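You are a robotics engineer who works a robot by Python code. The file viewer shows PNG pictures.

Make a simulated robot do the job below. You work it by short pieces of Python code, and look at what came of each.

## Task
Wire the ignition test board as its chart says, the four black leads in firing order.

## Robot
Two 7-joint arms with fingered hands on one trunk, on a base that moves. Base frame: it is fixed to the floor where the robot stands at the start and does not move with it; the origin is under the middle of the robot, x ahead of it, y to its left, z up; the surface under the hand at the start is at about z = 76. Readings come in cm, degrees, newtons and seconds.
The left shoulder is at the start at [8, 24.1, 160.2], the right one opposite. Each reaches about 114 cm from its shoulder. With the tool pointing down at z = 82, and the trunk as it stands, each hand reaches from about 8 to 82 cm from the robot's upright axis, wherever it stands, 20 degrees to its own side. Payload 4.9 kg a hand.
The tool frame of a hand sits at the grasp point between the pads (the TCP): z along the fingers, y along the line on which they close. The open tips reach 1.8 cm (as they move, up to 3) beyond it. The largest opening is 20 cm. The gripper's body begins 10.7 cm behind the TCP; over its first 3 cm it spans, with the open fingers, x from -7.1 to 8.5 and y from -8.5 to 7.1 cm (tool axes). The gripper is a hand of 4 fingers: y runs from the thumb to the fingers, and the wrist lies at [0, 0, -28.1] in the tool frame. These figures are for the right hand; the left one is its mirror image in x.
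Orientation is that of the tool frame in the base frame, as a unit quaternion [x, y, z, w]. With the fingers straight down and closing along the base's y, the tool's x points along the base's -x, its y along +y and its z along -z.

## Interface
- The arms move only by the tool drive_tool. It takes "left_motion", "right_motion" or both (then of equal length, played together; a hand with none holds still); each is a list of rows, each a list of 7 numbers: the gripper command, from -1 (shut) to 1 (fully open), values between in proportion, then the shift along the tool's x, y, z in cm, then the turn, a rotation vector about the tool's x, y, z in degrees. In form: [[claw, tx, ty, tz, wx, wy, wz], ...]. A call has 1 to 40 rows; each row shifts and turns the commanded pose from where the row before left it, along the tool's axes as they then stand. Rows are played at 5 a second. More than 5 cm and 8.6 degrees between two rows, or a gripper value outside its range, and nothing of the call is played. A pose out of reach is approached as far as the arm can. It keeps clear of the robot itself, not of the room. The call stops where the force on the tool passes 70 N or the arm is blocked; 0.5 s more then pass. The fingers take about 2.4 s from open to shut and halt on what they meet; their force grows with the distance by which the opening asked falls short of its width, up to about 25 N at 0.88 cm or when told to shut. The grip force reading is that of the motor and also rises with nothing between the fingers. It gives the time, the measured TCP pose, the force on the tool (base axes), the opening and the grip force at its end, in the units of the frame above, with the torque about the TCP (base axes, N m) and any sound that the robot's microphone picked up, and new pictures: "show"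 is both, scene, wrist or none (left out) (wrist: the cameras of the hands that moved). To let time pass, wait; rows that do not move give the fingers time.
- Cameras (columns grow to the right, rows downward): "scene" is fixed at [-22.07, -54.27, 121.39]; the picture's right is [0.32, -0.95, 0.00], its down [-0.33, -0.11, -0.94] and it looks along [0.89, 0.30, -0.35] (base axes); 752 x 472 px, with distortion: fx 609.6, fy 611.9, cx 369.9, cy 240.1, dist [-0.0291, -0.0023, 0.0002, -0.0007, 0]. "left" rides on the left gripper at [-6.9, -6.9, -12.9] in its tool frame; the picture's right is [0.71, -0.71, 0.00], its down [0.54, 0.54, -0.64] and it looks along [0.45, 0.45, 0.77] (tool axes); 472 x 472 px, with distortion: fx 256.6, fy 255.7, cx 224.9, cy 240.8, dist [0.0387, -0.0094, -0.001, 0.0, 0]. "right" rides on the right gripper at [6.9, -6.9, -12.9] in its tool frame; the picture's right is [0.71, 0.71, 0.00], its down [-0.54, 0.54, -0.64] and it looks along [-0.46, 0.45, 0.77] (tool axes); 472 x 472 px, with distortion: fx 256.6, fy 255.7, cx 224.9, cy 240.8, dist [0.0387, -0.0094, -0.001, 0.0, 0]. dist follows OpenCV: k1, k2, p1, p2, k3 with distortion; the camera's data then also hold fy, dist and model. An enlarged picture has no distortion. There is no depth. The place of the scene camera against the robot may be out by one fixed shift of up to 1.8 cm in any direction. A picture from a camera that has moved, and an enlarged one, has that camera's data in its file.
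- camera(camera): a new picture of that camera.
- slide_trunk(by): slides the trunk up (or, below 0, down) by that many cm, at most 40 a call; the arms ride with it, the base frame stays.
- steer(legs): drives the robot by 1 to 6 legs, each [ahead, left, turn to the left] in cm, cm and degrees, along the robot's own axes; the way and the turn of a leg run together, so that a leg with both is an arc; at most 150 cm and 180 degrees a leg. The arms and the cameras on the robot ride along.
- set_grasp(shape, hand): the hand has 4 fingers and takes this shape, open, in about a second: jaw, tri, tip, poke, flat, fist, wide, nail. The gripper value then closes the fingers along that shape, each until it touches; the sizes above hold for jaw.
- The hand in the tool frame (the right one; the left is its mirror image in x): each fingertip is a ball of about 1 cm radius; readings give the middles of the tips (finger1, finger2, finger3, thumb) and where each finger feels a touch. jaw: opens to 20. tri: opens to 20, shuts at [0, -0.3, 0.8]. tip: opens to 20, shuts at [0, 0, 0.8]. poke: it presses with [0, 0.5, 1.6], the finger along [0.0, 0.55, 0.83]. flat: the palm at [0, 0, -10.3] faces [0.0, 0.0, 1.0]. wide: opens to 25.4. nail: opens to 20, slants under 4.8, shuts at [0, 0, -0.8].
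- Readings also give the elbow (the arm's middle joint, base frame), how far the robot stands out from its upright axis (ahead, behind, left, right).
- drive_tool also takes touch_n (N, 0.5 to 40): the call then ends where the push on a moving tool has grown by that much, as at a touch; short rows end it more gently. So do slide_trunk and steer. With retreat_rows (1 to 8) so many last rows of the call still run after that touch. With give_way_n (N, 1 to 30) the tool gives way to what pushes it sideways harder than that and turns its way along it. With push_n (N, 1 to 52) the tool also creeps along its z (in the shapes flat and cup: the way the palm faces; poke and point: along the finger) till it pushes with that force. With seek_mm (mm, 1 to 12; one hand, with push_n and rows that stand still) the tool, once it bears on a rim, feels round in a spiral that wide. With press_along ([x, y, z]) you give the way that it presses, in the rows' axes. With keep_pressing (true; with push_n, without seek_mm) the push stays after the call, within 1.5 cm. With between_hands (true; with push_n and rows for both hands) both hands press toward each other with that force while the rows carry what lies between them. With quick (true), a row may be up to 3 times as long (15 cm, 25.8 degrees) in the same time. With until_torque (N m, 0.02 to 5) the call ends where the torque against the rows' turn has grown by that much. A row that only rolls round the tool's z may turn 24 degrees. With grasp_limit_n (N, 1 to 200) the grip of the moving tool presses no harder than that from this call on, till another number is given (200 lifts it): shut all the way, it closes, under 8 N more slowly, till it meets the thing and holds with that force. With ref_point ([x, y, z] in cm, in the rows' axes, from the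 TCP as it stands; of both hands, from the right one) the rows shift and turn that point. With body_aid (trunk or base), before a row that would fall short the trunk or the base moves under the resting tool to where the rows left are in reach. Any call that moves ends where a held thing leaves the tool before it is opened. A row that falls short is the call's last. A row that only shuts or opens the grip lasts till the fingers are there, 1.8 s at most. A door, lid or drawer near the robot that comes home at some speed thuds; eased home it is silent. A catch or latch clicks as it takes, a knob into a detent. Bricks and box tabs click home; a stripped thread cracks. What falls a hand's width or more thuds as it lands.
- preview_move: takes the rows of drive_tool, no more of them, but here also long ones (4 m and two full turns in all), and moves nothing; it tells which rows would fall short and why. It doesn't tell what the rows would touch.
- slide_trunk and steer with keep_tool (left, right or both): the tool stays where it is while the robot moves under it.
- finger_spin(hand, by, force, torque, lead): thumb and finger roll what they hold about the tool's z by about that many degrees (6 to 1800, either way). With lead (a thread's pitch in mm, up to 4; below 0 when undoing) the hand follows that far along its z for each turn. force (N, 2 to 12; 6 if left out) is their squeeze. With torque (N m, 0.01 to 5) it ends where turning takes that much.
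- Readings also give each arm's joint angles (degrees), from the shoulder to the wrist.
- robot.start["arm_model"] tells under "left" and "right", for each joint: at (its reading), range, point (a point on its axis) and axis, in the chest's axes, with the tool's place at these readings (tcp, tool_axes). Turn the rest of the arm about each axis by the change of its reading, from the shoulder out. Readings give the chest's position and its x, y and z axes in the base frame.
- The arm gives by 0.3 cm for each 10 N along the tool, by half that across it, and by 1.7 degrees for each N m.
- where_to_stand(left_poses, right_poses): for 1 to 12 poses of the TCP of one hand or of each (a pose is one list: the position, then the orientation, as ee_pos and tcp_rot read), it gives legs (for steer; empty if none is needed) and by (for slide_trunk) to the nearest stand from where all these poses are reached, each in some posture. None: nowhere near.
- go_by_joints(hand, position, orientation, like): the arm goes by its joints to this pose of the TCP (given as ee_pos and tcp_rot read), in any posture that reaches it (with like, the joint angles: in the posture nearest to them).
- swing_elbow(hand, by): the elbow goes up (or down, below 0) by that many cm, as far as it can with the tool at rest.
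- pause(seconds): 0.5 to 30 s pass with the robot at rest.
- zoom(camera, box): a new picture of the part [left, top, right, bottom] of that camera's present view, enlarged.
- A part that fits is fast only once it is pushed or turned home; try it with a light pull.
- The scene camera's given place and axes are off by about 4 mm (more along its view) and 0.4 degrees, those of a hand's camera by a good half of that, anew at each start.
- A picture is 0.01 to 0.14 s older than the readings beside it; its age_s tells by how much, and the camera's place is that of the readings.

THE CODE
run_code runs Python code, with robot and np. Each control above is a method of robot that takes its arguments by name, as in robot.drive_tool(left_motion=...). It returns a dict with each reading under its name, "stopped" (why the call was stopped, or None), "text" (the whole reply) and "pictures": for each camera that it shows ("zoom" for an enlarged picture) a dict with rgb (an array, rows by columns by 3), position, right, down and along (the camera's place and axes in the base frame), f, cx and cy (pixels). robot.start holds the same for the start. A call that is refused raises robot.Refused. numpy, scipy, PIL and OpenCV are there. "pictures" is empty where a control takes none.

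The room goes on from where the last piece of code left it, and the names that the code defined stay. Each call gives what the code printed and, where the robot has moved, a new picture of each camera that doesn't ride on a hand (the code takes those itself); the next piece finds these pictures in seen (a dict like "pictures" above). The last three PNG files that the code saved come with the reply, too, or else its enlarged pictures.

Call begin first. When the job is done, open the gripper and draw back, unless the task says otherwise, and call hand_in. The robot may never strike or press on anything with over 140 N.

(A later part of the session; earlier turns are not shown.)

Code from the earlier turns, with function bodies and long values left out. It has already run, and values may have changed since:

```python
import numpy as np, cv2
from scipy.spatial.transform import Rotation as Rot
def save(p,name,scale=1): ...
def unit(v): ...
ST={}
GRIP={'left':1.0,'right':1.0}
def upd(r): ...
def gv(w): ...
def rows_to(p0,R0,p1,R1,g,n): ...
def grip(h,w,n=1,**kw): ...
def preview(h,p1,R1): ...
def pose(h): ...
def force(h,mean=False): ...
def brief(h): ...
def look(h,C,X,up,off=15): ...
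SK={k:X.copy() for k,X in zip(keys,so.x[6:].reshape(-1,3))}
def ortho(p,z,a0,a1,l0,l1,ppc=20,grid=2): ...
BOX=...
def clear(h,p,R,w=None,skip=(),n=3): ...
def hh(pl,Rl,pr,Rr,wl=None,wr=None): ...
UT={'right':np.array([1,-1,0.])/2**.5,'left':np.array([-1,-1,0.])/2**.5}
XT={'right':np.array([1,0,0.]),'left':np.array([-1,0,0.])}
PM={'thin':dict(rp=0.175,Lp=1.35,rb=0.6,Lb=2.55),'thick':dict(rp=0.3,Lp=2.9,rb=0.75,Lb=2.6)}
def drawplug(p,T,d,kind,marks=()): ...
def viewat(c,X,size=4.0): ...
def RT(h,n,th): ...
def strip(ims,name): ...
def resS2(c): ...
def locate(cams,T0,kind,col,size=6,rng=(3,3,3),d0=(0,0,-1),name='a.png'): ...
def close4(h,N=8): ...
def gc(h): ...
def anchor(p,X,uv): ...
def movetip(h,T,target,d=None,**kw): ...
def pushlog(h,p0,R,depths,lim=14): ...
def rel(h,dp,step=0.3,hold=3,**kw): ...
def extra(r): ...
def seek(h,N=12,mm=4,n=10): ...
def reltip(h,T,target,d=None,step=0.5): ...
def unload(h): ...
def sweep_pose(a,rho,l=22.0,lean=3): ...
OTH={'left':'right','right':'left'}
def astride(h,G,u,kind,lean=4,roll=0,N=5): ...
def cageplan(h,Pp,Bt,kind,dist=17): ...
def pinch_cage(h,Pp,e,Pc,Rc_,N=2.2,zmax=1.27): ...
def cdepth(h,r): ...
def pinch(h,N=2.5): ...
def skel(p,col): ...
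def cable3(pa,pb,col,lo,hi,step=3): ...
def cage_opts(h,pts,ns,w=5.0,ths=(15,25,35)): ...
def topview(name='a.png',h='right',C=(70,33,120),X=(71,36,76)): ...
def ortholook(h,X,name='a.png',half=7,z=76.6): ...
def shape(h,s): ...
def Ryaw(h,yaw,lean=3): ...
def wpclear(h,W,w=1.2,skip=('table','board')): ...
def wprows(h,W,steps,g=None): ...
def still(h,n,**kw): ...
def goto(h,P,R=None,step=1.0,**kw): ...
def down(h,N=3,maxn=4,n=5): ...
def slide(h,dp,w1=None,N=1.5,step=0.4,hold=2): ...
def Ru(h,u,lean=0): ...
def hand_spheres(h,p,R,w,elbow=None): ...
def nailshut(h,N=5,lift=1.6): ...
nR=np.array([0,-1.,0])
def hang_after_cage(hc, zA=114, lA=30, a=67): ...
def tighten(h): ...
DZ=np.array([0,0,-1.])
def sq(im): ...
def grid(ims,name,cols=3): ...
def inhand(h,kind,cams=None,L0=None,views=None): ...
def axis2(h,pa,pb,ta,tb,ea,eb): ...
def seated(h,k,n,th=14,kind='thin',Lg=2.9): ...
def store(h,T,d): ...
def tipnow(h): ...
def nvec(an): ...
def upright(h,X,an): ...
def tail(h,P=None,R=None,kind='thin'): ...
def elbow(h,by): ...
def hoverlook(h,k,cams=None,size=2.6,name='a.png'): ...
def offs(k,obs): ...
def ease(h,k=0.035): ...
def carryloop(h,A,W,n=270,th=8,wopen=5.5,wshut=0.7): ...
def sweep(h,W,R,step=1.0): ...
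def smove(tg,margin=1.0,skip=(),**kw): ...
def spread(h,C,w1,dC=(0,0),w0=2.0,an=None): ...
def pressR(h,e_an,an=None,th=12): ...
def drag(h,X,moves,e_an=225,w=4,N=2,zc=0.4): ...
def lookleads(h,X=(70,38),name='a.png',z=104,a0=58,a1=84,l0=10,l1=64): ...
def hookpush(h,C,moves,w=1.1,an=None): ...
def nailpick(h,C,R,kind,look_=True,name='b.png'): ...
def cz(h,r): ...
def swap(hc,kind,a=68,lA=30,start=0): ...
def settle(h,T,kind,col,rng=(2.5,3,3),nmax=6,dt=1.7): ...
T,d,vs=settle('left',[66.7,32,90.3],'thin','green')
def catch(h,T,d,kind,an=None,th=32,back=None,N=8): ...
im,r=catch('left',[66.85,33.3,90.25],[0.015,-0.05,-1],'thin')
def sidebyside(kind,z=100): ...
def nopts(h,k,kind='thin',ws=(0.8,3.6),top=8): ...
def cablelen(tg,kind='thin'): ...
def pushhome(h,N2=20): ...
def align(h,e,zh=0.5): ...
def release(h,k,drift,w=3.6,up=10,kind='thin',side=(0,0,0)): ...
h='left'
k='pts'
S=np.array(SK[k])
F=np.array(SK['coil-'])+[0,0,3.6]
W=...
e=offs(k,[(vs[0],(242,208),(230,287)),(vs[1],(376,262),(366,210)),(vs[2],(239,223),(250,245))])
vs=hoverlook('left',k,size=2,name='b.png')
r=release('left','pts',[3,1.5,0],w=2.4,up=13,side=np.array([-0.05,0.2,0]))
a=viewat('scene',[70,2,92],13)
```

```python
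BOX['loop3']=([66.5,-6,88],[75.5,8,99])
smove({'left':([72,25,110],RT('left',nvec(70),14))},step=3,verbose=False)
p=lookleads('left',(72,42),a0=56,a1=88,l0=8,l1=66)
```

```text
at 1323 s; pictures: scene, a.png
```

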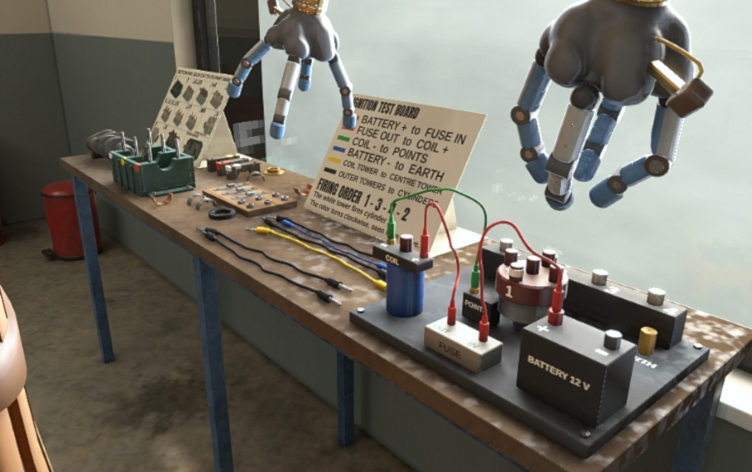

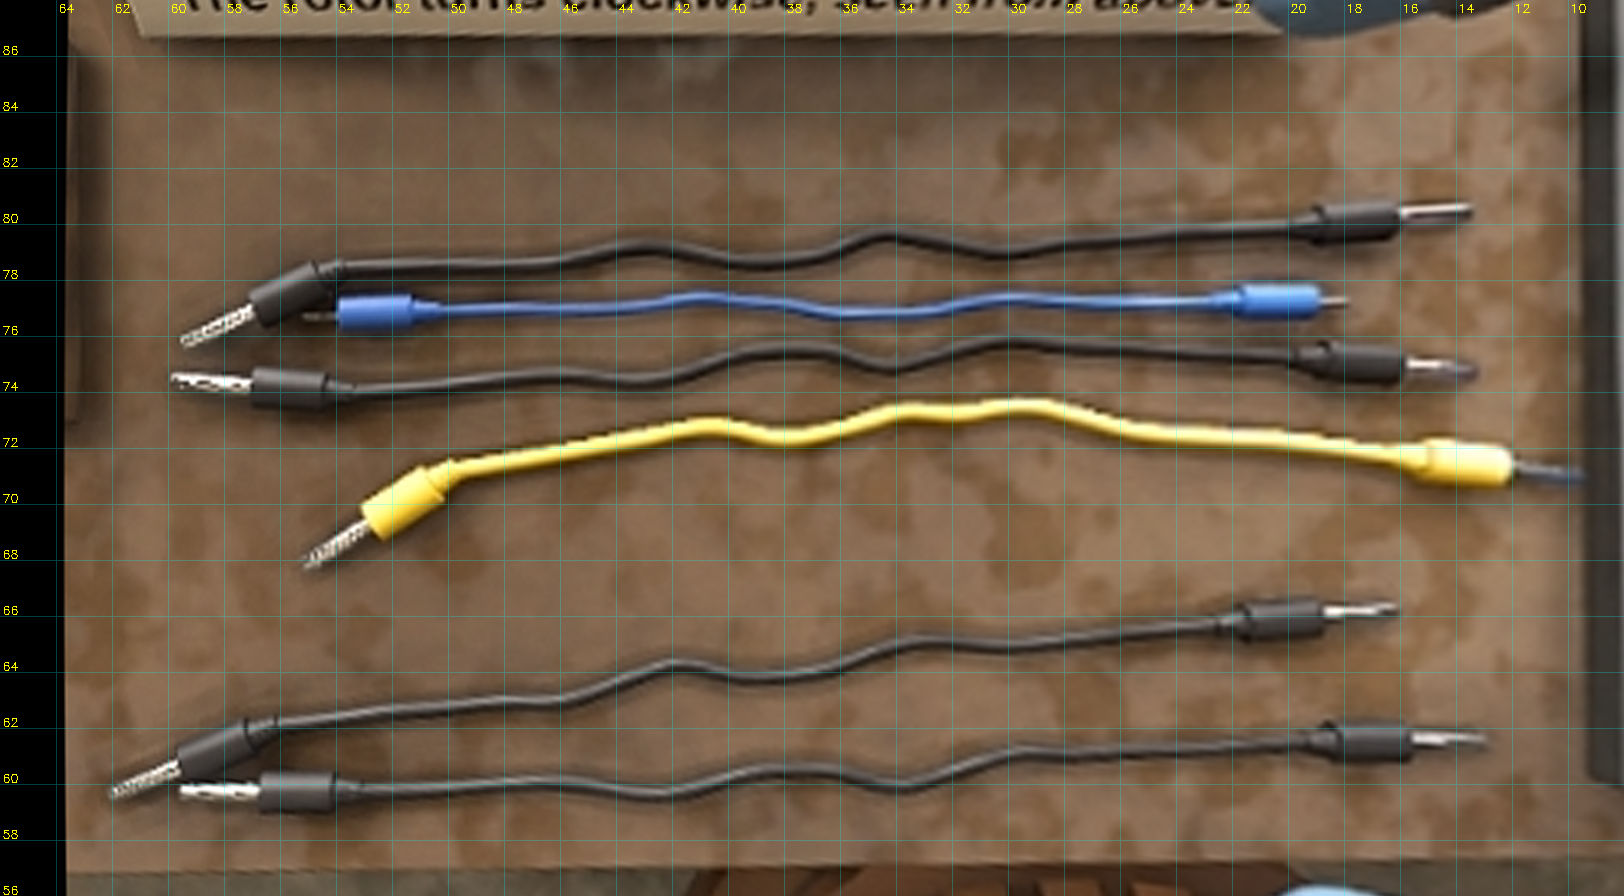

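```python
smove({'left':([74,46,98],RT('left',nvec(90),0))},step=3,verbose=False)
spread('left',(76.75,46.3),8.4,dC=(-0.2,0),w0=1.1)
smove({'left':([70,58,100],None)},step=3,verbose=False)
smove({'right':([68,-10,110],RT('right',nvec(260),10))},step=3,verbose=False)
smove({'right':([73,22,108],RT('right',nvec(270),0))},step=3,verbose=False)
smove({'right':([76,24.5,95],RT('right',nvec(270),0))},step=3,verbose=False)
a=viewat('right',[77,22,76.5],8); save(ortho(a,76.5,70,84,12,30,45,1),'b.png')
print(preview('right',[77.5,24.5,78],RT('right',nvec(270),0))['text'][:200])
```

```text
rel [ 0.   0.  -0.7] got [-0.02  0.05 -0.72] F [-0.62  0.44 -0.1 ] 
left p=[76.7  46.29 78.11] F=[-0.55  0.13  1.8 ] w=1.12 gf=0.0 [[-0.01, 1.48, 0.77], [-0.04, -1.46, 0.8]] None None
left p=[76.53 46.23 78.1 ] F=[-0.62 -0.14 -0.4 ] w=8.39 gf=0.1 [[-5.22, 0.0, 0.81], [-0.02, 5.26, 0.85], [5.22, 0.02, 0.77], [-0.05, -5.07, 0.71]] None
every row is in reach
right fingertips at the last pose, as now bent (base frame): [[76.4, -19.7, 77.1], [78.4, -16.4, 77.1], [81.8, -18.4, 77.1], [79.8, -21.8, 77.1]]
at 1354 s; pictures: scene, b.png
```

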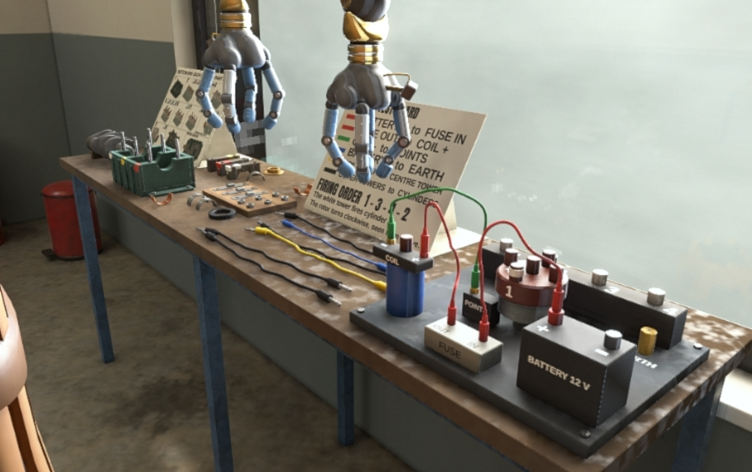

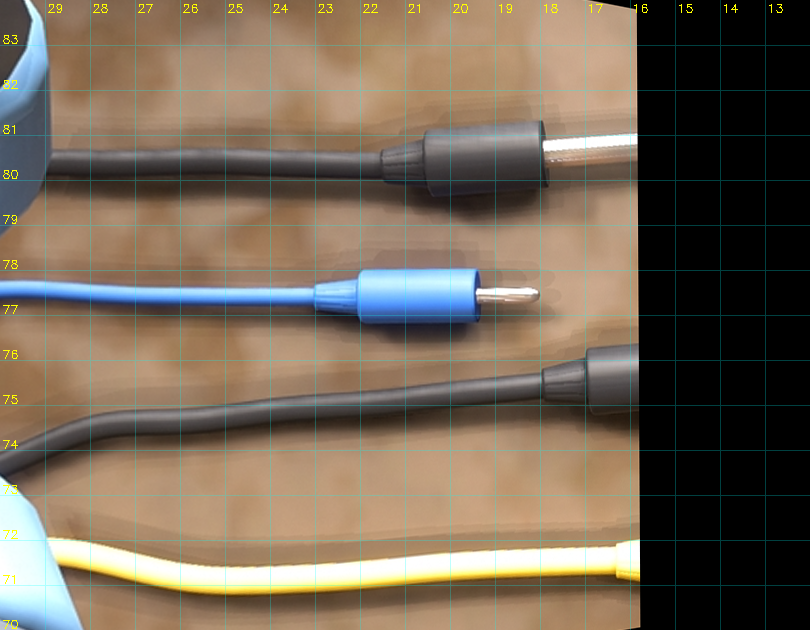

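```python
hookpush('right',(77.45,24.9),[(0.15,-2.0),(0.45,-3.0),(0.0,-2.8)])
smove({'right':([76,22,100],None)},step=3,verbose=False,margin=0.2)
smove({'right':([68,12,110],RT('right',nvec(270),15))},step=3,verbose=False)
p=lookleads('left',(73,46),a0=56,a1=88,l0=8,l1=66)
```

```text
rel [ 0.   0.  -0.7] got [ 0.21 -0.08 -0.53] F [ 0.1   0.41 -0.9 ] 
right p=[77.51 24.8  77.9 ] F=[-0.76  0.48  5.  ] w=1.22 gf=0.0 [[0.03, 1.45, 0.72], [-0.03, -1.47, 0.82]] [[1.34, 0.07, 1.9], [0.07, 1.22, 1.89], None, [0.09, -1.62, 1.96]] None
right p=[78.24 16.83 78.1 ] F=[ 1.22 -0.08  0.6 ] w=1.28 gf=0.1 [[1.48, -0.02, 0.85], [-0.01, 1.6, 0.93], [-1.43, 0.02, 0.82], [-0.03, -1.47, 0.82]] [[2.34, 0.17, 1.02], None, None, None]
Traceback (most recent call last):
  File "code176", line 2, in <module>
    smove({'right':([76,22,100],None)},step=3,verbose=False,margin=0.2)
    ~~~~~^^^^^^^^^^^^^^^^^^^^^^^^^^^^^^^^^^^^^^^^^^^^^^^^^^^^^^^^^^^^^^
  File "code154", line 3, in smove
    if w[0]<margin: raise RuntimeError(f'path not clear {w}')
                    ^^^^^^^^^^^^^^^^^^^^^^^^^^^^^^^^^^^^^^^^^
RuntimeError: path not clear (0.04, 'right loop3 f=0.20')
at 1370 s; pictures: scene
```

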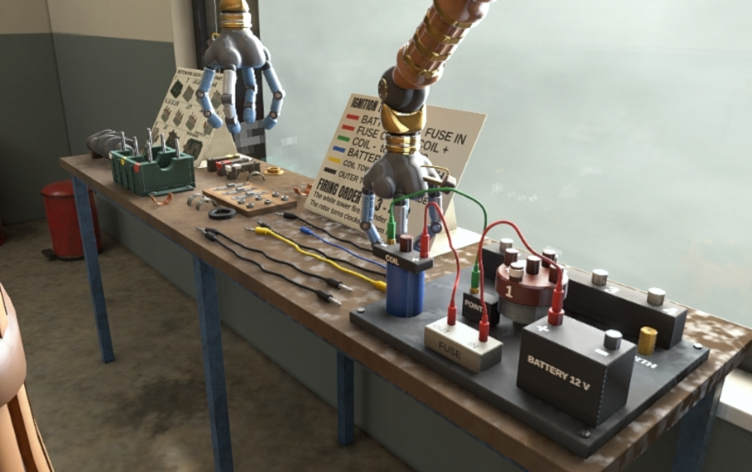

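```python
smove({'right':([78,24,92],None)},step=2,verbose=False,margin=0.1)
smove({'right':([72,22,106],None)},step=3,verbose=False)
smove({'right':([66,8,112],RT('right',nvec(270),20))},step=3,verbose=False)
p=lookleads('left',(73,46),a0=56,a1=88,l0=8,l1=66)
```

```text
at 1380 s; pictures: scene, a.png
```

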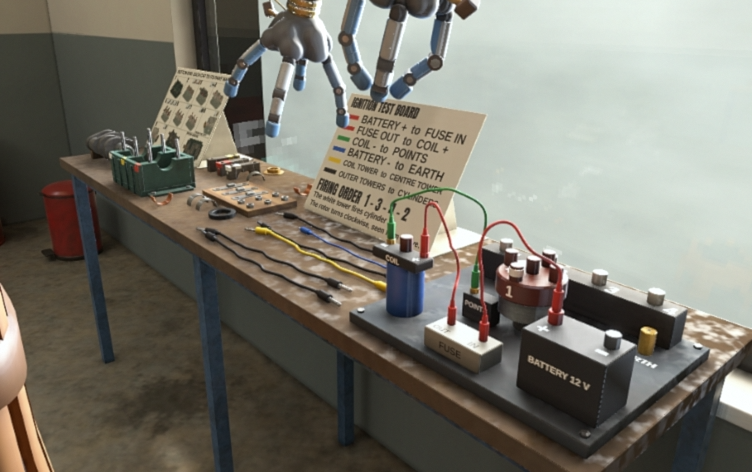

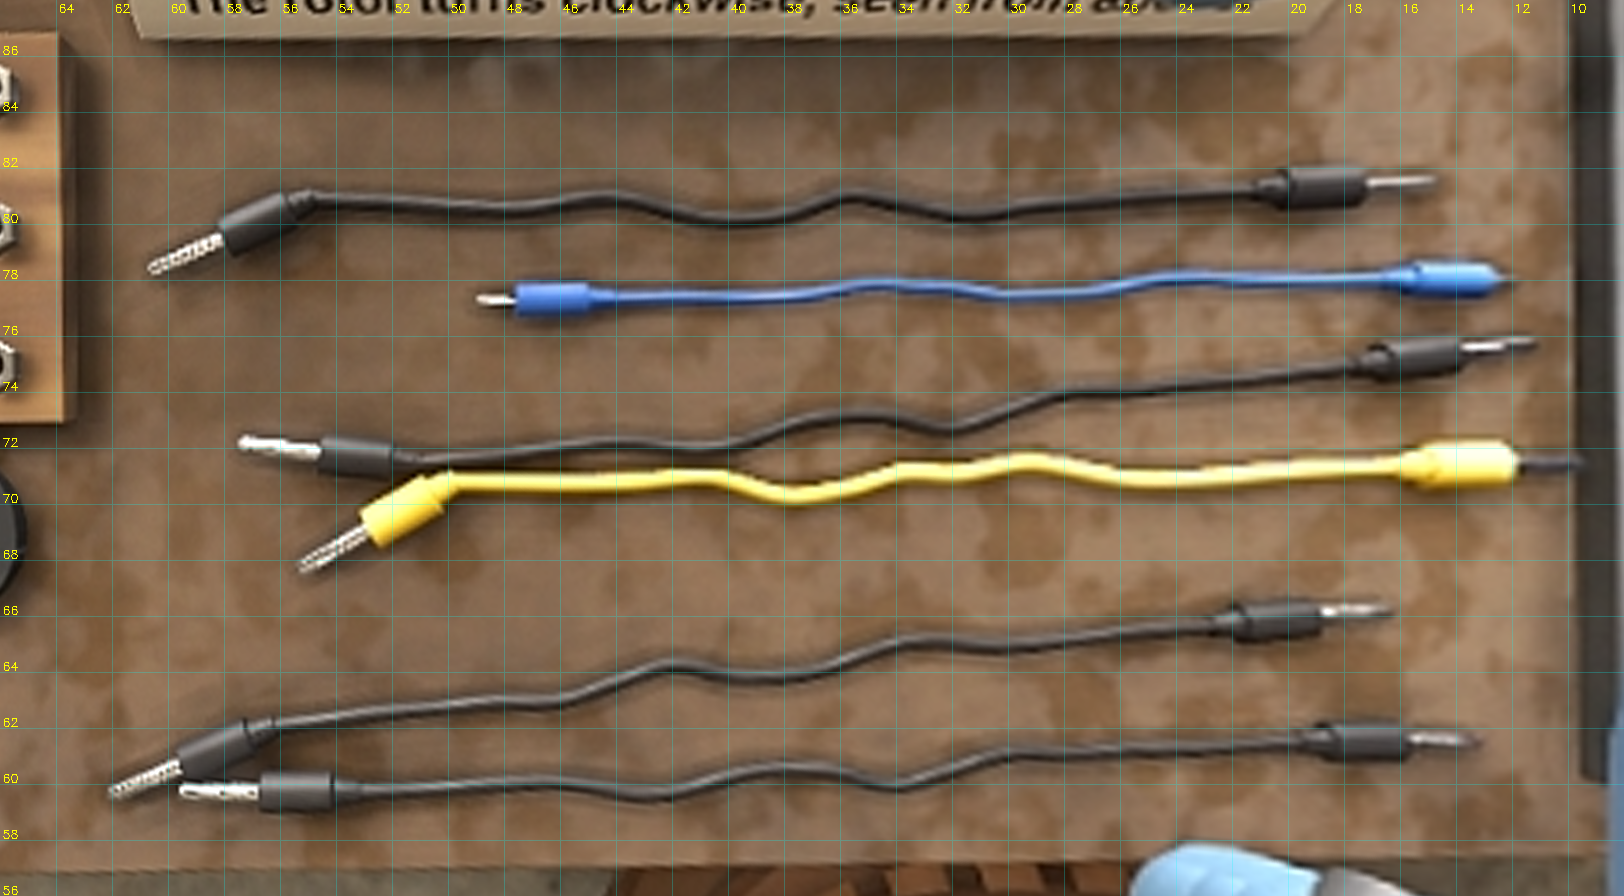

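```python
h='left'
smove({h:([74,47,102],Ryaw(h,7,0))},step=3,verbose=False)
r=nailpick(h,(77.1,46.3),Ryaw(h,7,0),'thin')
if r: print(cz(h,r))
```

```text
rel [ 0.    0.   -1.41] got [-0.12 -0.07 -1.4 ] F [0.45 0.04 0.3 ] 
left p=[77.18 46.28 76.21] F=[ 1.43 -0.42  2.8 ] w=2.29 gf=0.1 [[0.0, 2.14, -0.77], [-0.03, -2.11, -0.79]] None None
left p=[77.14 46.13 76.41] F=[ 0.41 -0.68  5.2 ] w=0.51 gf=4.7 [[-13.31, 0.03, -0.27], [0.05, 1.41, -0.61], [13.65, 0.03, -0.51], [0.05, -1.17, -0.69]] [[-13.26, -0.04, 0.55], [0.03, 0.72, -0.45], [13.61, 0.0, 0.41], [-0.07, -0.48, -0.52]]
left p=[77.16 46.29 77.96] F=[ 0.12 -0.39 -0.4 ] w=0.51 gf=5.1 [[-12.09, -0.03, 0.41], [0.05, 1.41, -0.61], [13.18, 0.01, -0.21], [0.05, -1.17, -0.69]] [None, [0.11, 0.72, -0.48], None, [-0.11, -0.53, -0.5]]
(-0.49, 0.51, [0.11, 0.72, -0.48], [-0.11, -0.53, -0.5])
at 1403 s; pictures: scene, b.png
```

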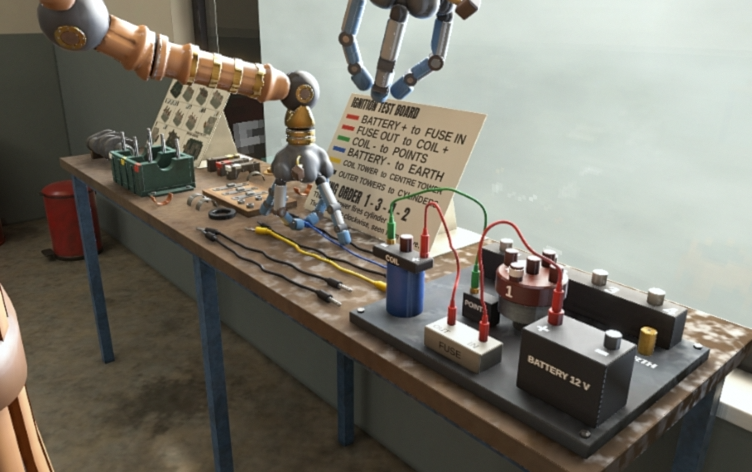

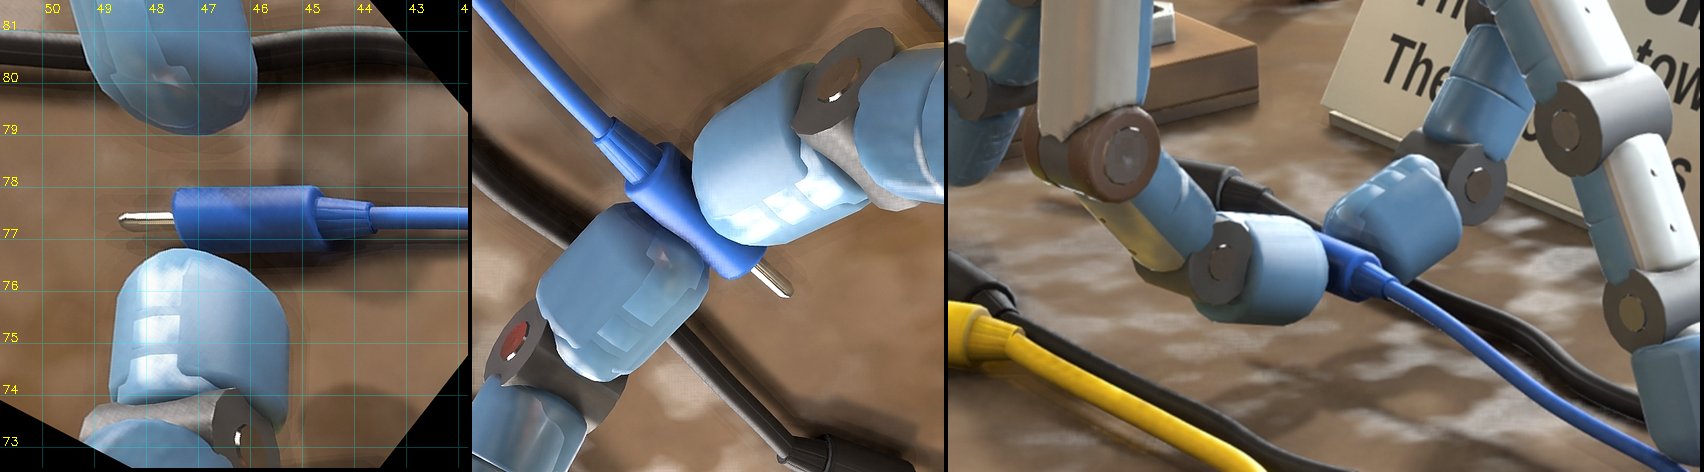

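```python
def hoist(h,a0,l0,kind,col,end=(68,39.5)):
    o=OTH[h]; s=1 if h=='left' else -1; p,R=pose(h); Lh=0 if kind=='thin' else 8.5
    grip(o,5.5,n=1,grasp_limit_n=200)
    W=[(p,R),([a0,l0-2*s,90],R),([a0,l0-8*s,100+Lh*0.4],R),([a0,l0-12*s,108+Lh*0.8],R),([a0,l0-11.5*s,114+Lh],R)]
    E=np.array([end[0],end[1],121+Lh])
    for w in W[1:]+[(E,R)]:
        c=hh(*(w+pose('right')) if h=='left' else (pose('left')+w)); assert c>1,(c,w[0])
    rows=wprows(h,W,[2,2,1.6,1.2])+rows_to(np.array(W[-1][0],float),R,E,R,GRIP[h],11 if kind=='thin' else 12)
    for i in range(0,len(rows),40):
        r=upd(robot.drive_tool(**{h+'_motion':rows[i:i+40]})); print(cz(h,r),r['stopped'],r['time'])
        assert not r['stopped']
    u=R@XT[h]*(1 if h=='left' else -1)
    B=E+unit([u[0],u[1],0])*(5.2 if kind=='thin' else 6)-[0,0,32+Lh]; print('expect',B)
    n=nvec(270 if o=='right' else 90); Ro=RT(o,n,31)
    smove({o:(B+n*12+[0,0,14],Ro)},step=3.5,verbose=False)
    r=smove({o:(B+n*11.5+[0,0,6.5+(0 if kind=='thin' else 1.5)],Ro)},step=3,hold=1,verbose=False); print(cz(h,r))
    return B
B=hoist('left',77.4,46.3,'thin','blue')
T,d,vs=locate(['right','scene'],B,'thin','blue',size=7,rng=(2.5,3,3))
T1=T; upd(robot.pause(seconds=0.5)); T,d,vs=locate(['right','scene'],T,'thin','blue',size=6,rng=(1.5,1.5,1)); print(ST['time'])
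```

```text
(-0.51, 0.46, [0.09, 0.57, -0.52], [-0.01, -0.45, -0.5]) None 1415.2
expect [68.67 34.34 89.  ]
Traceback (most recent call last):
  File "code179", line 18, in <module>
    B=hoist('left',77.4,46.3,'thin','blue')
  File "code179", line 16, in hoist
    r=smove({o:(B+n*11.5+[0,0,6.5+(0 if kind=='thin' else 1.5)],Ro)},step=3,hold=1,verbose=False); print(cz(h,r))
  File "code154", line 3, in smove
    if w[0]<margin: raise RuntimeError(f'path not clear {w}')
                    ^^^^^^^^^^^^^^^^^^^^^^^^^^^^^^^^^^^^^^^^^
RuntimeError: path not clear (0.84, 'right loop3 f=1.00')
at 1417 s; pictures: scene
```

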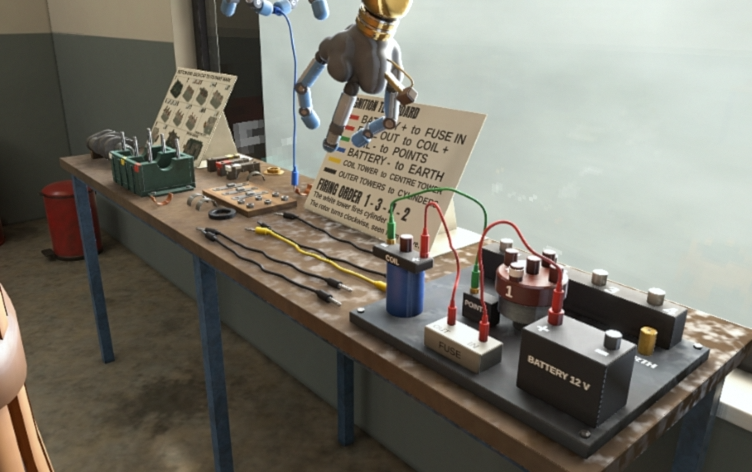

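```python
B=np.array([68.67,34.34,89.]); Ro=RT('right',nR,31)
r=smove({'right':(B+nR*11+[0,0,7],Ro)},step=3,hold=1,verbose=False,margin=0.5); print(cz('left',r))
T,d,vs=locate(['right','scene'],B,'thin','blue',size=7,rng=(2.5,3,3)); print(ST['time'])
T1=T; upd(robot.pause(seconds=0.5)); T,d,vs=locate(['right','scene'],T,'thin','blue',size=6,rng=(1.5,1.5,1)); print(ST['time'])
```

```text
(-0.51, 0.45, [0.09, 0.6, -0.51], [-0.09, -0.35, -0.51])
plug [68.46 33.82 89.05] [-0.01  0.01 -1.  ] 0.92 [0.45, 0.48]
1421.8
plug [68.42 33.62 89.01] [-0.01  0.02 -1.  ] 0.9 [0.42, 0.42]
1426.4
at 1427 s; pictures: scene, a.png
```

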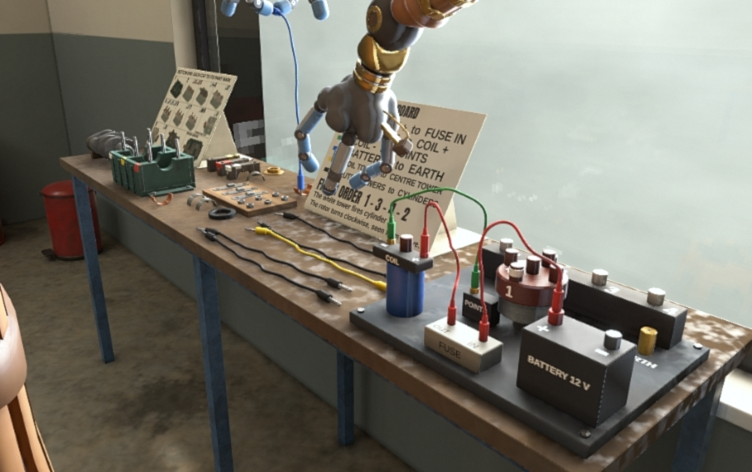

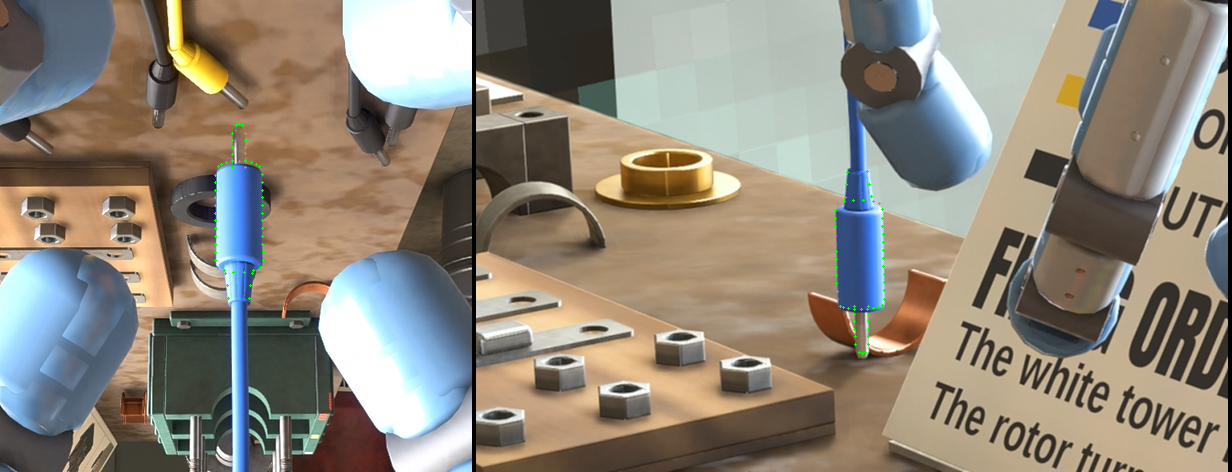

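```python
im,r=catch('right',[68.44,33.68,89.03],[-0.01,0.01,-1],'thin',back=1.7); print(cz('left',r)); strip(im,'a.png')
```

```text
Traceback (most recent call last):
  File "code181", line 1, in <module>
    im,r=catch('right',[68.44,33.68,89.03],[-0.01,0.01,-1],'thin',back=1.7); print(cz('left',r)); strip(im,'a.png')
         ~~~~~^^^^^^^^^^^^^^^^^^^^^^^^^^^^^^^^^^^^^^^^^^^^^^^^^^^^^^^^^^^^^
  File "code165", line 4, in catch
    W=[pose(h),(P+4*n,R),(P,R)]; assert wpclear(h,W,5.5,skip=())[0]>0.3 and hh(*((P,R)+pose('right') if h=='left' else pose('left')+(P,R)))>0.5
                                        ^^^^^^^^^^^^^^^^^^^^^^^^^^^^^^^^^^^^^^^^^^^^^^^^^^^^^^^^^^^^^^^^^^^^^^^^^^^^^^^^^^^^^^^^^^^^^^^^^^^^^^^
AssertionError
at 1427 s; pictures: none, as the robot has not moved
```

```python
G=np.array([68.44,33.68,89.03+3.05]); R=RT('right',nR,32); P=G-0.75*R[:,2]
print(wpclear('right',[pose('right'),(P+4*nR,R),(P,R)],5.5,skip=()),hh(*pose('left'),P,R),pose('left')[0])
A,a=hand_spheres('left',*pose('left'),0); Bb,b=hand_spheres('right',P,R,5.5)
D=np.linalg.norm(A[:,None]-Bb[None],axis=2)-a[:,None]-b[None]; i,j=np.unravel_index(D.argmin(),D.shape); print(A[i],a[i],Bb[j],b[j])
```

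```text
(0.27, 'loop3 [68.7 23.3 95.8] f=0.38') 2.8247281230132577 [ 67.72  39.56 120.92]
[ 69.59  25.08 122.24] 1.05 [ 68.44  18.44 116.46] 5.0
at 1427 s; pictures: none, as the robot has not moved
```

```python
LOOPS=('loop1','loop2','loop3')
def catch(h,T,d,kind,an=None,th=32,back=None,N=8):
    an=an if an is not None else (270 if h=='right' else 90); n=nvec(an); back=back or (1.7 if kind=='thin' else 1.6)
    G=np.array(T)-unit(d)*(PM[kind]['Lp']+back); R=RT(h,n,th); P=G-0.75*R[:,2]
    W=[pose(h),(P+4*n,R),(P,R)]; c=wpclear(h,W,5.5,skip=()); c2=hh(*((P,R)+pose('right') if h=='left' else pose('left')+(P,R))); assert c[0]>(-0.3 if 'loop' in c[1] else 0.5) and c2>0.5,(c,c2)
    r=upd(robot.drive_tool(**{h+'_motion':wprows(h,W,[2,1.2])+[[GRIP[h],0,0,0,0,0,0]]*2}))
    p,R_=pose(h); e=P-p; g=gv(3.7 if kind=='thin' else 4.0); GRIP[h]=g
    r=upd(robot.drive_tool(**{h+'_motion':[[g,*[float(x) for x in R_.T@np.clip(e,-0.6,0.6)],0,0,0]]+[[g,0,0,0,0,0,0]]*2}))
    a=viewat(h,G,4); r=close4(h,N); print('gc',gc(h),'G',G,ST['time'])
    return [drawplug(a,np.array(T),unit(d),kind),viewat(h,G,4),viewat('scene',G,4)],r
im,r=catch('right',[68.44,33.68,89.03],[-0.01,0.01,-1],'thin'); print(cz('left',r)); strip(im,'a.png')
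```

```text
right p=[68.53 33.15 92.8 ] F=[-0.5   0.05  0.2 ] w=0.0 gf=8.2 [[0.93, 0.13, 0.95], [-0.03, 1.22, 1.01], [-0.97, 0.06, 1.11], [-0.02, -0.97, 0.84]] None
gc [68.45 33.66 92.17] G [68.47 33.65 92.08] 1434.7
None
at 1435 s; pictures: scene, a.png
```

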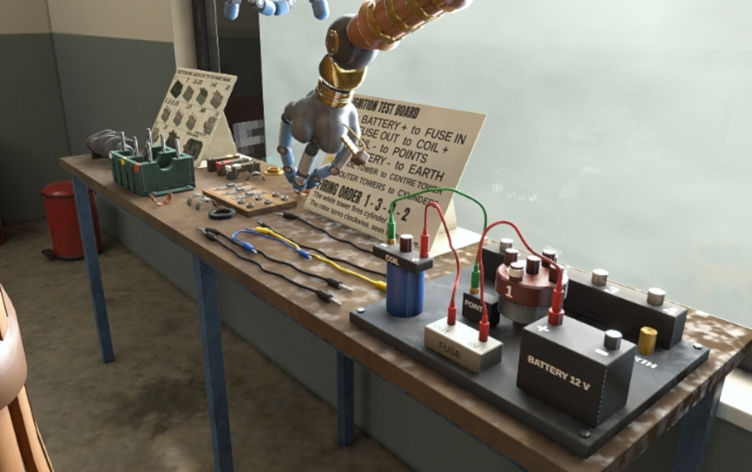

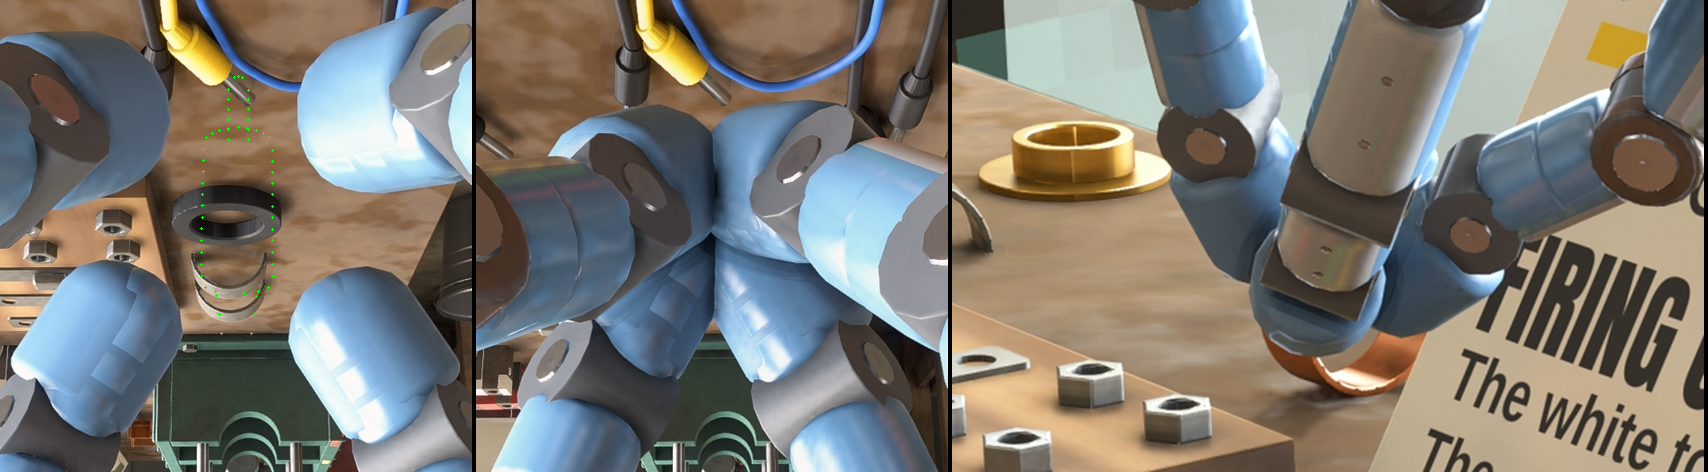

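```python
grip('right',5.5,n=3,grasp_limit_n=200)
smove({'right':([66,20,106],RT('right',nR,20))},step=3,verbose=False)
smove({'right':([66,8,112],RT('right',nR,20))},step=3,verbose=False)
grip('left',20,n=2,grasp_limit_n=200)
p=lookleads('left',(70,42),a0=54,a1=86,l0=8,l1=66)
ps=viewat('scene',[67,42,77],10); save(ps,'b.png',2)
pl=viewat('left',[67,42,76.6],14)
C=cable3(pl,ps,'blue',np.array([58,25,75.8]),np.array([76,56,84]),step=6); print(np.round(C[np.argsort(C[:,1])],1).tolist())
```

```text
[[69.5, 34.4, 76.7], [69.6, 34.8, 76.6], [69.6, 35.0, 76.6], [69.6, 35.2, 76.6], [69.6, 35.4, 76.6], [69.6, 35.6, 76.6], [69.6, 35.9, 76.6], [69.7, 36.9, 76.6], [69.8, 37.4, 76.6], [70.2, 41.2, 76.4], [70.5, 43.0, 76.3], [70.5, 43.3, 76.3], [63.1, 43.6, 80.4], [62.5, 43.7, 77.0], [70.6, 43.8, 76.3], [63.1, 44.1, 80.3], [63.1, 44.2, 80.2], [70.5, 44.5, 76.4], [63.0, 44.8, 80.1], [63.0, 44.9, 80.1], [70.5, 45.2, 76.4], [62.9, 45.3, 80.0], [70.5, 45.6, 76.4], [70.5, 45.8, 76.3], [63.0, 46.0, 79.8], [70.4, 46.0, 76.3], [70.4, 46.2, 76.3], [70.4, 46.3, 76.3], [70.4, 46.4, 76.2], [70.3, 46.5, 76.3], [70.3, 46.7, 76.2], [70.3, 46.9, 76.2], [70.2, 47.2, 76.2], [70.1, 47.4, 76.2], [70.1, 47.8, 76.2], [70.0, 48.2, 76.2], [69.9, 48.5, 76.2], [69.9, 48.8, 76.1], [69.8, 49.0, 76.2], [69.7, 49.2, 76.2], [69.6, 49.7, 76.2], [69.4, 50.4, 76.2], [62.6, 50.8, 77.0], [69.0, 51.3, 76.3], [68.9, 51.6, 76.3], [68.8, 51.8, 76.4], [68.8, 52.0, 76.4], [68.6, 52.2, 76.5], [68.5, 52.3, 76.5], [68.3, 52.5, 76.6], [68.2, 52.7, 76.6], [68.0, 52.9, 76.6], [67.8, 53.1, 76.7], [67.7, 53.2, 76.7], [67.1, 53.6, 76.8], [66.7, 53.8, 76.8], [66.5, 53.9, 76.8], [66.3, 53.9, 76.9]]
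at 1447 s; pictures: scene, a.png, b.png
```

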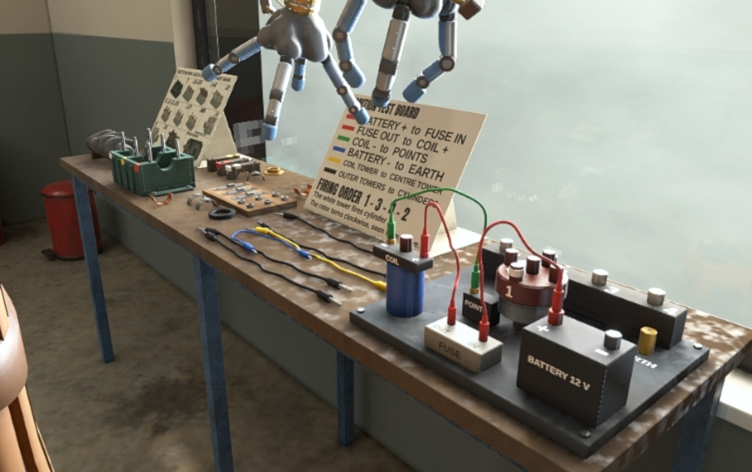

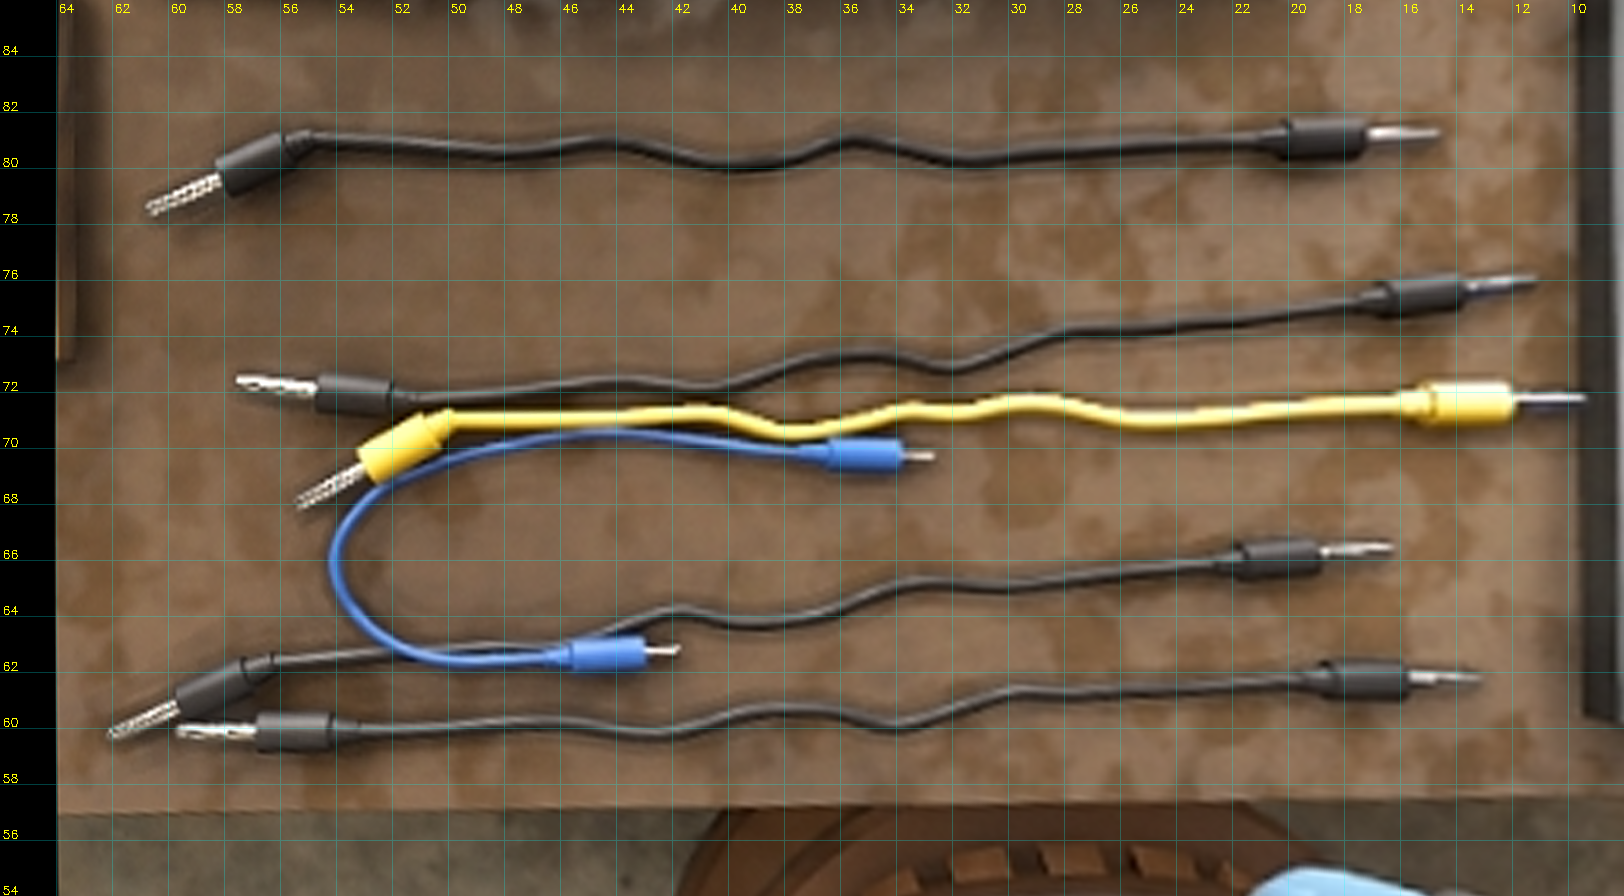

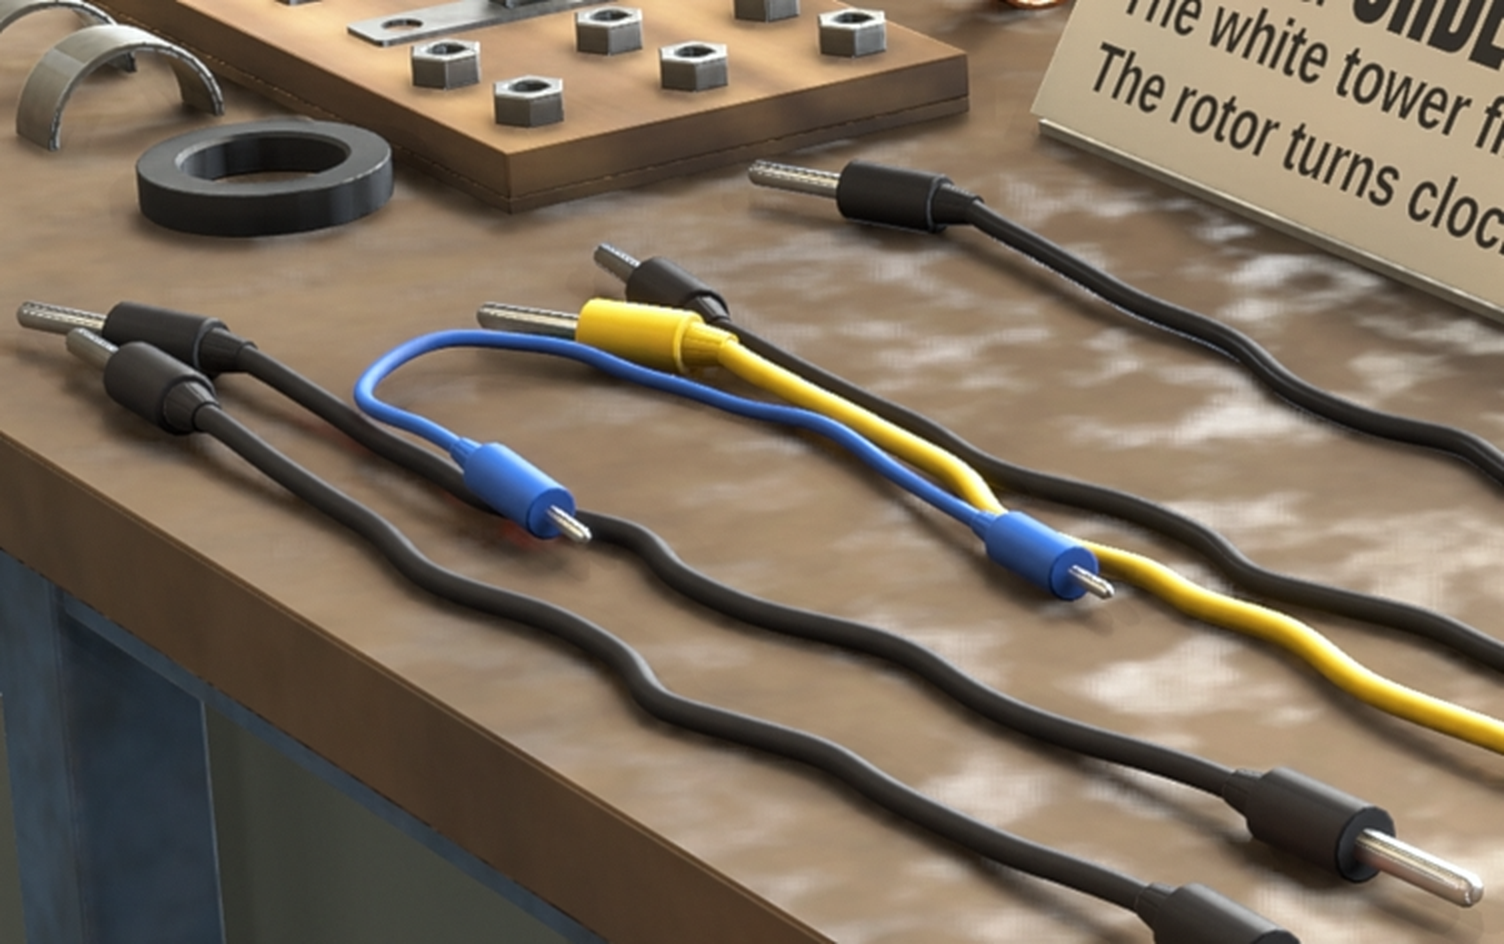

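```python
h='left'
uB=unit([0.96,0.26,0]); RB=Ru(h,uB,6)
smove({h:([65,52,102],Ryaw(h,45,0))},step=3,verbose=False)
smove({h:([65,53.8,96],RB)},step=3,verbose=False); print(brief(h))
shape(h,'nail'); grip(h,2.0,n=7,grasp_limit_n=200)
print(clear(h,[65,53.8,76.2],RB,2.0,skip=('table',)))
smove({h:([65,53.85,82],RB)},step=3,hold=2,verbose=False)
# right hand as a side camera
p,R=look('right',(66,22,93),(65,53,76),[0,0,1],off=20); print(preview('right',p,R)['text'][:100],p,clear('right',p,R,12),hh(*pose('left'),p,R,2,12))
pl=viewat(h,[65,53,76.8],7); ps=viewat('scene',[65,53,77],5)
strip([ortho(pl,77.0,59,72,47,60,40,1),ps],'a.png')
```

```text
left p=[ 66.19  48.14 102.53] F=[-0.07  0.31  0.5 ] w=19.9 gf=0.1 q=[54.3, 106.9, -146.1, 125.7, 49.2, -38.5, -172.1] err=4.07cm 55.8deg
Traceback (most recent call last):
  File "code185", line 3, in <module>
    smove({h:([65,52,102],Ryaw(h,45,0))},step=3,verbose=False)
    ~~~~~^^^^^^^^^^^^^^^^^^^^^^^^^^^^^^^^^^^^^^^^^^^^^^^^^^^^^
  File "code154", line 8, in smove
    if P is not None and np.linalg.norm(pose(h)[0]-np.array(P))>1.5: raise RuntimeError(f'{h} fell short: {extra(r)}')
                                                                     ^^^^^^^^^^^^^^^^^^^^^^^^^^^^^^^^^^^^^^^^^^^^^^^^^
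RuntimeError: left fell short: ['left hand out of reach, approached as far as the arm can: row 22 (row 22: joint 3, 7 at its end (1 is at the shoulder); short by 0.4 cm and 5.0 degrees)']
at 1452 s; pictures: scene
```

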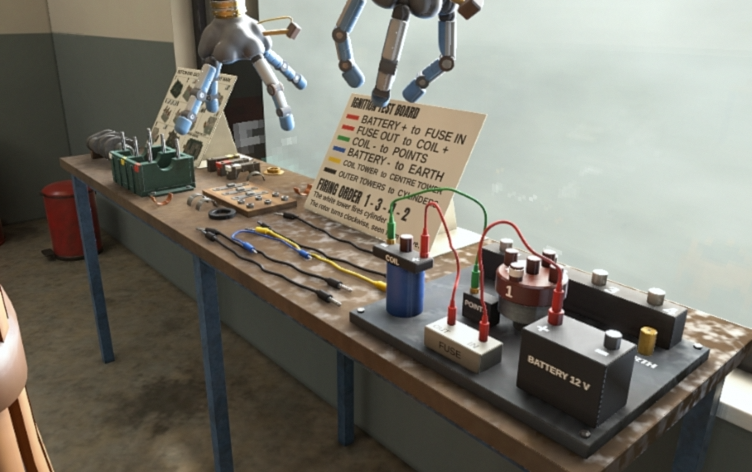

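```python
def camaz(h,R):
    u=R@UT[h]; z=R[:,2]; ax=np.cross(z,DZ)
    if np.linalg.norm(ax)>1e-6: u=Rot.from_rotvec(unit(ax)*np.arccos(np.clip(z@DZ,-1,1))).as_matrix()@u
    a=np.degrees(np.arctan2(u[1],u[0])); lo=-25 if h=='left' else 40
    return (a-lo)%360+lo
def turnto(h,P,R,**kw):
    p0,R0=pose(h); a0,a1=camaz(h,R0),camaz(h,R); P=np.array(P,float); n=int(np.ceil(abs(a1-a0)/100))
    for i in range(1,n): smove({h:(p0+(P-p0)*i/n,RT(h,nvec(a0+(a1-a0)*i/n),0))},**{**dict(step=3,verbose=False),**kw})
    return smove({h:(P,R)},**{**dict(step=3,verbose=False),**kw})
h='left'
RB=Ru(h,-uB,-6); print(camaz(h,pose(h)[1]),camaz(h,RB),RB[:,2])
turnto(h,[65,53.8,96],RB); print(brief(h))
shape(h,'nail'); grip(h,2.0,n=7,grasp_limit_n=200)
print(clear(h,[65,53.8,76.2],RB,2.0,skip=('table',)))
smove({h:([65,53.85,82],RB)},step=3,hold=2,verbose=False)
pl=viewat(h,[65,53,76.8],7); ps=viewat('scene',[65,53,77],5)
strip([ortho(pl,77.0,59,72,47,60,40,1),ps],'a.png'); print(pose(h)[0]+np.array(ST['left_fingertips'])@pose(h)[1].T)
```

```text
324.7768112783687 150.1540680503126 [ 0.1   0.03 -0.99]
left p=[ 66.37  48.2  102.71] F=[-0.51 -0.31  0.3 ] w=19.9 gf=0.0 q=[54.3, 106.8, -146.2, 125.9, 48.3, -38.8, -172.2] err=4.49cm 86.8deg
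Traceback (most recent call last):
  File "code186", line 12, in <module>
    turnto(h,[65,53.8,96],RB); print(brief(h))
    ~~~~~~^^^^^^^^^^^^^^^^^^^
  File "code186", line 8, in turnto
    for i in range(1,n): smove({h:(p0+(P-p0)*i/n,RT(h,nvec(a0+(a1-a0)*i/n),0))},**{**dict(step=3,verbose=False),**kw})
                         ~~~~~^^^^^^^^^^^^^^^^^^^^^^^^^^^^^^^^^^^^^^^^^^^^^^^^^^^^^^^^^^^^^^^^^^^^^^^^^^^^^^^^^^^^^^^^
  File "code154", line 8, in smove
    if P is not None and np.linalg.norm(pose(h)[0]-np.array(P))>1.5: raise RuntimeError(f'{h} fell short: {extra(r)}')
                                                                     ^^^^^^^^^^^^^^^^^^^^^^^^^^^^^^^^^^^^^^^^^^^^^^^^^
RuntimeError: left fell short: ['left hand out of reach, approached as far as the arm can: row 1 (row 1: joint 3, 7 at its end (1 is at the shoulder); short by 0.4 cm and 5.0 degrees)']
at 1452 s; pictures: scene
```

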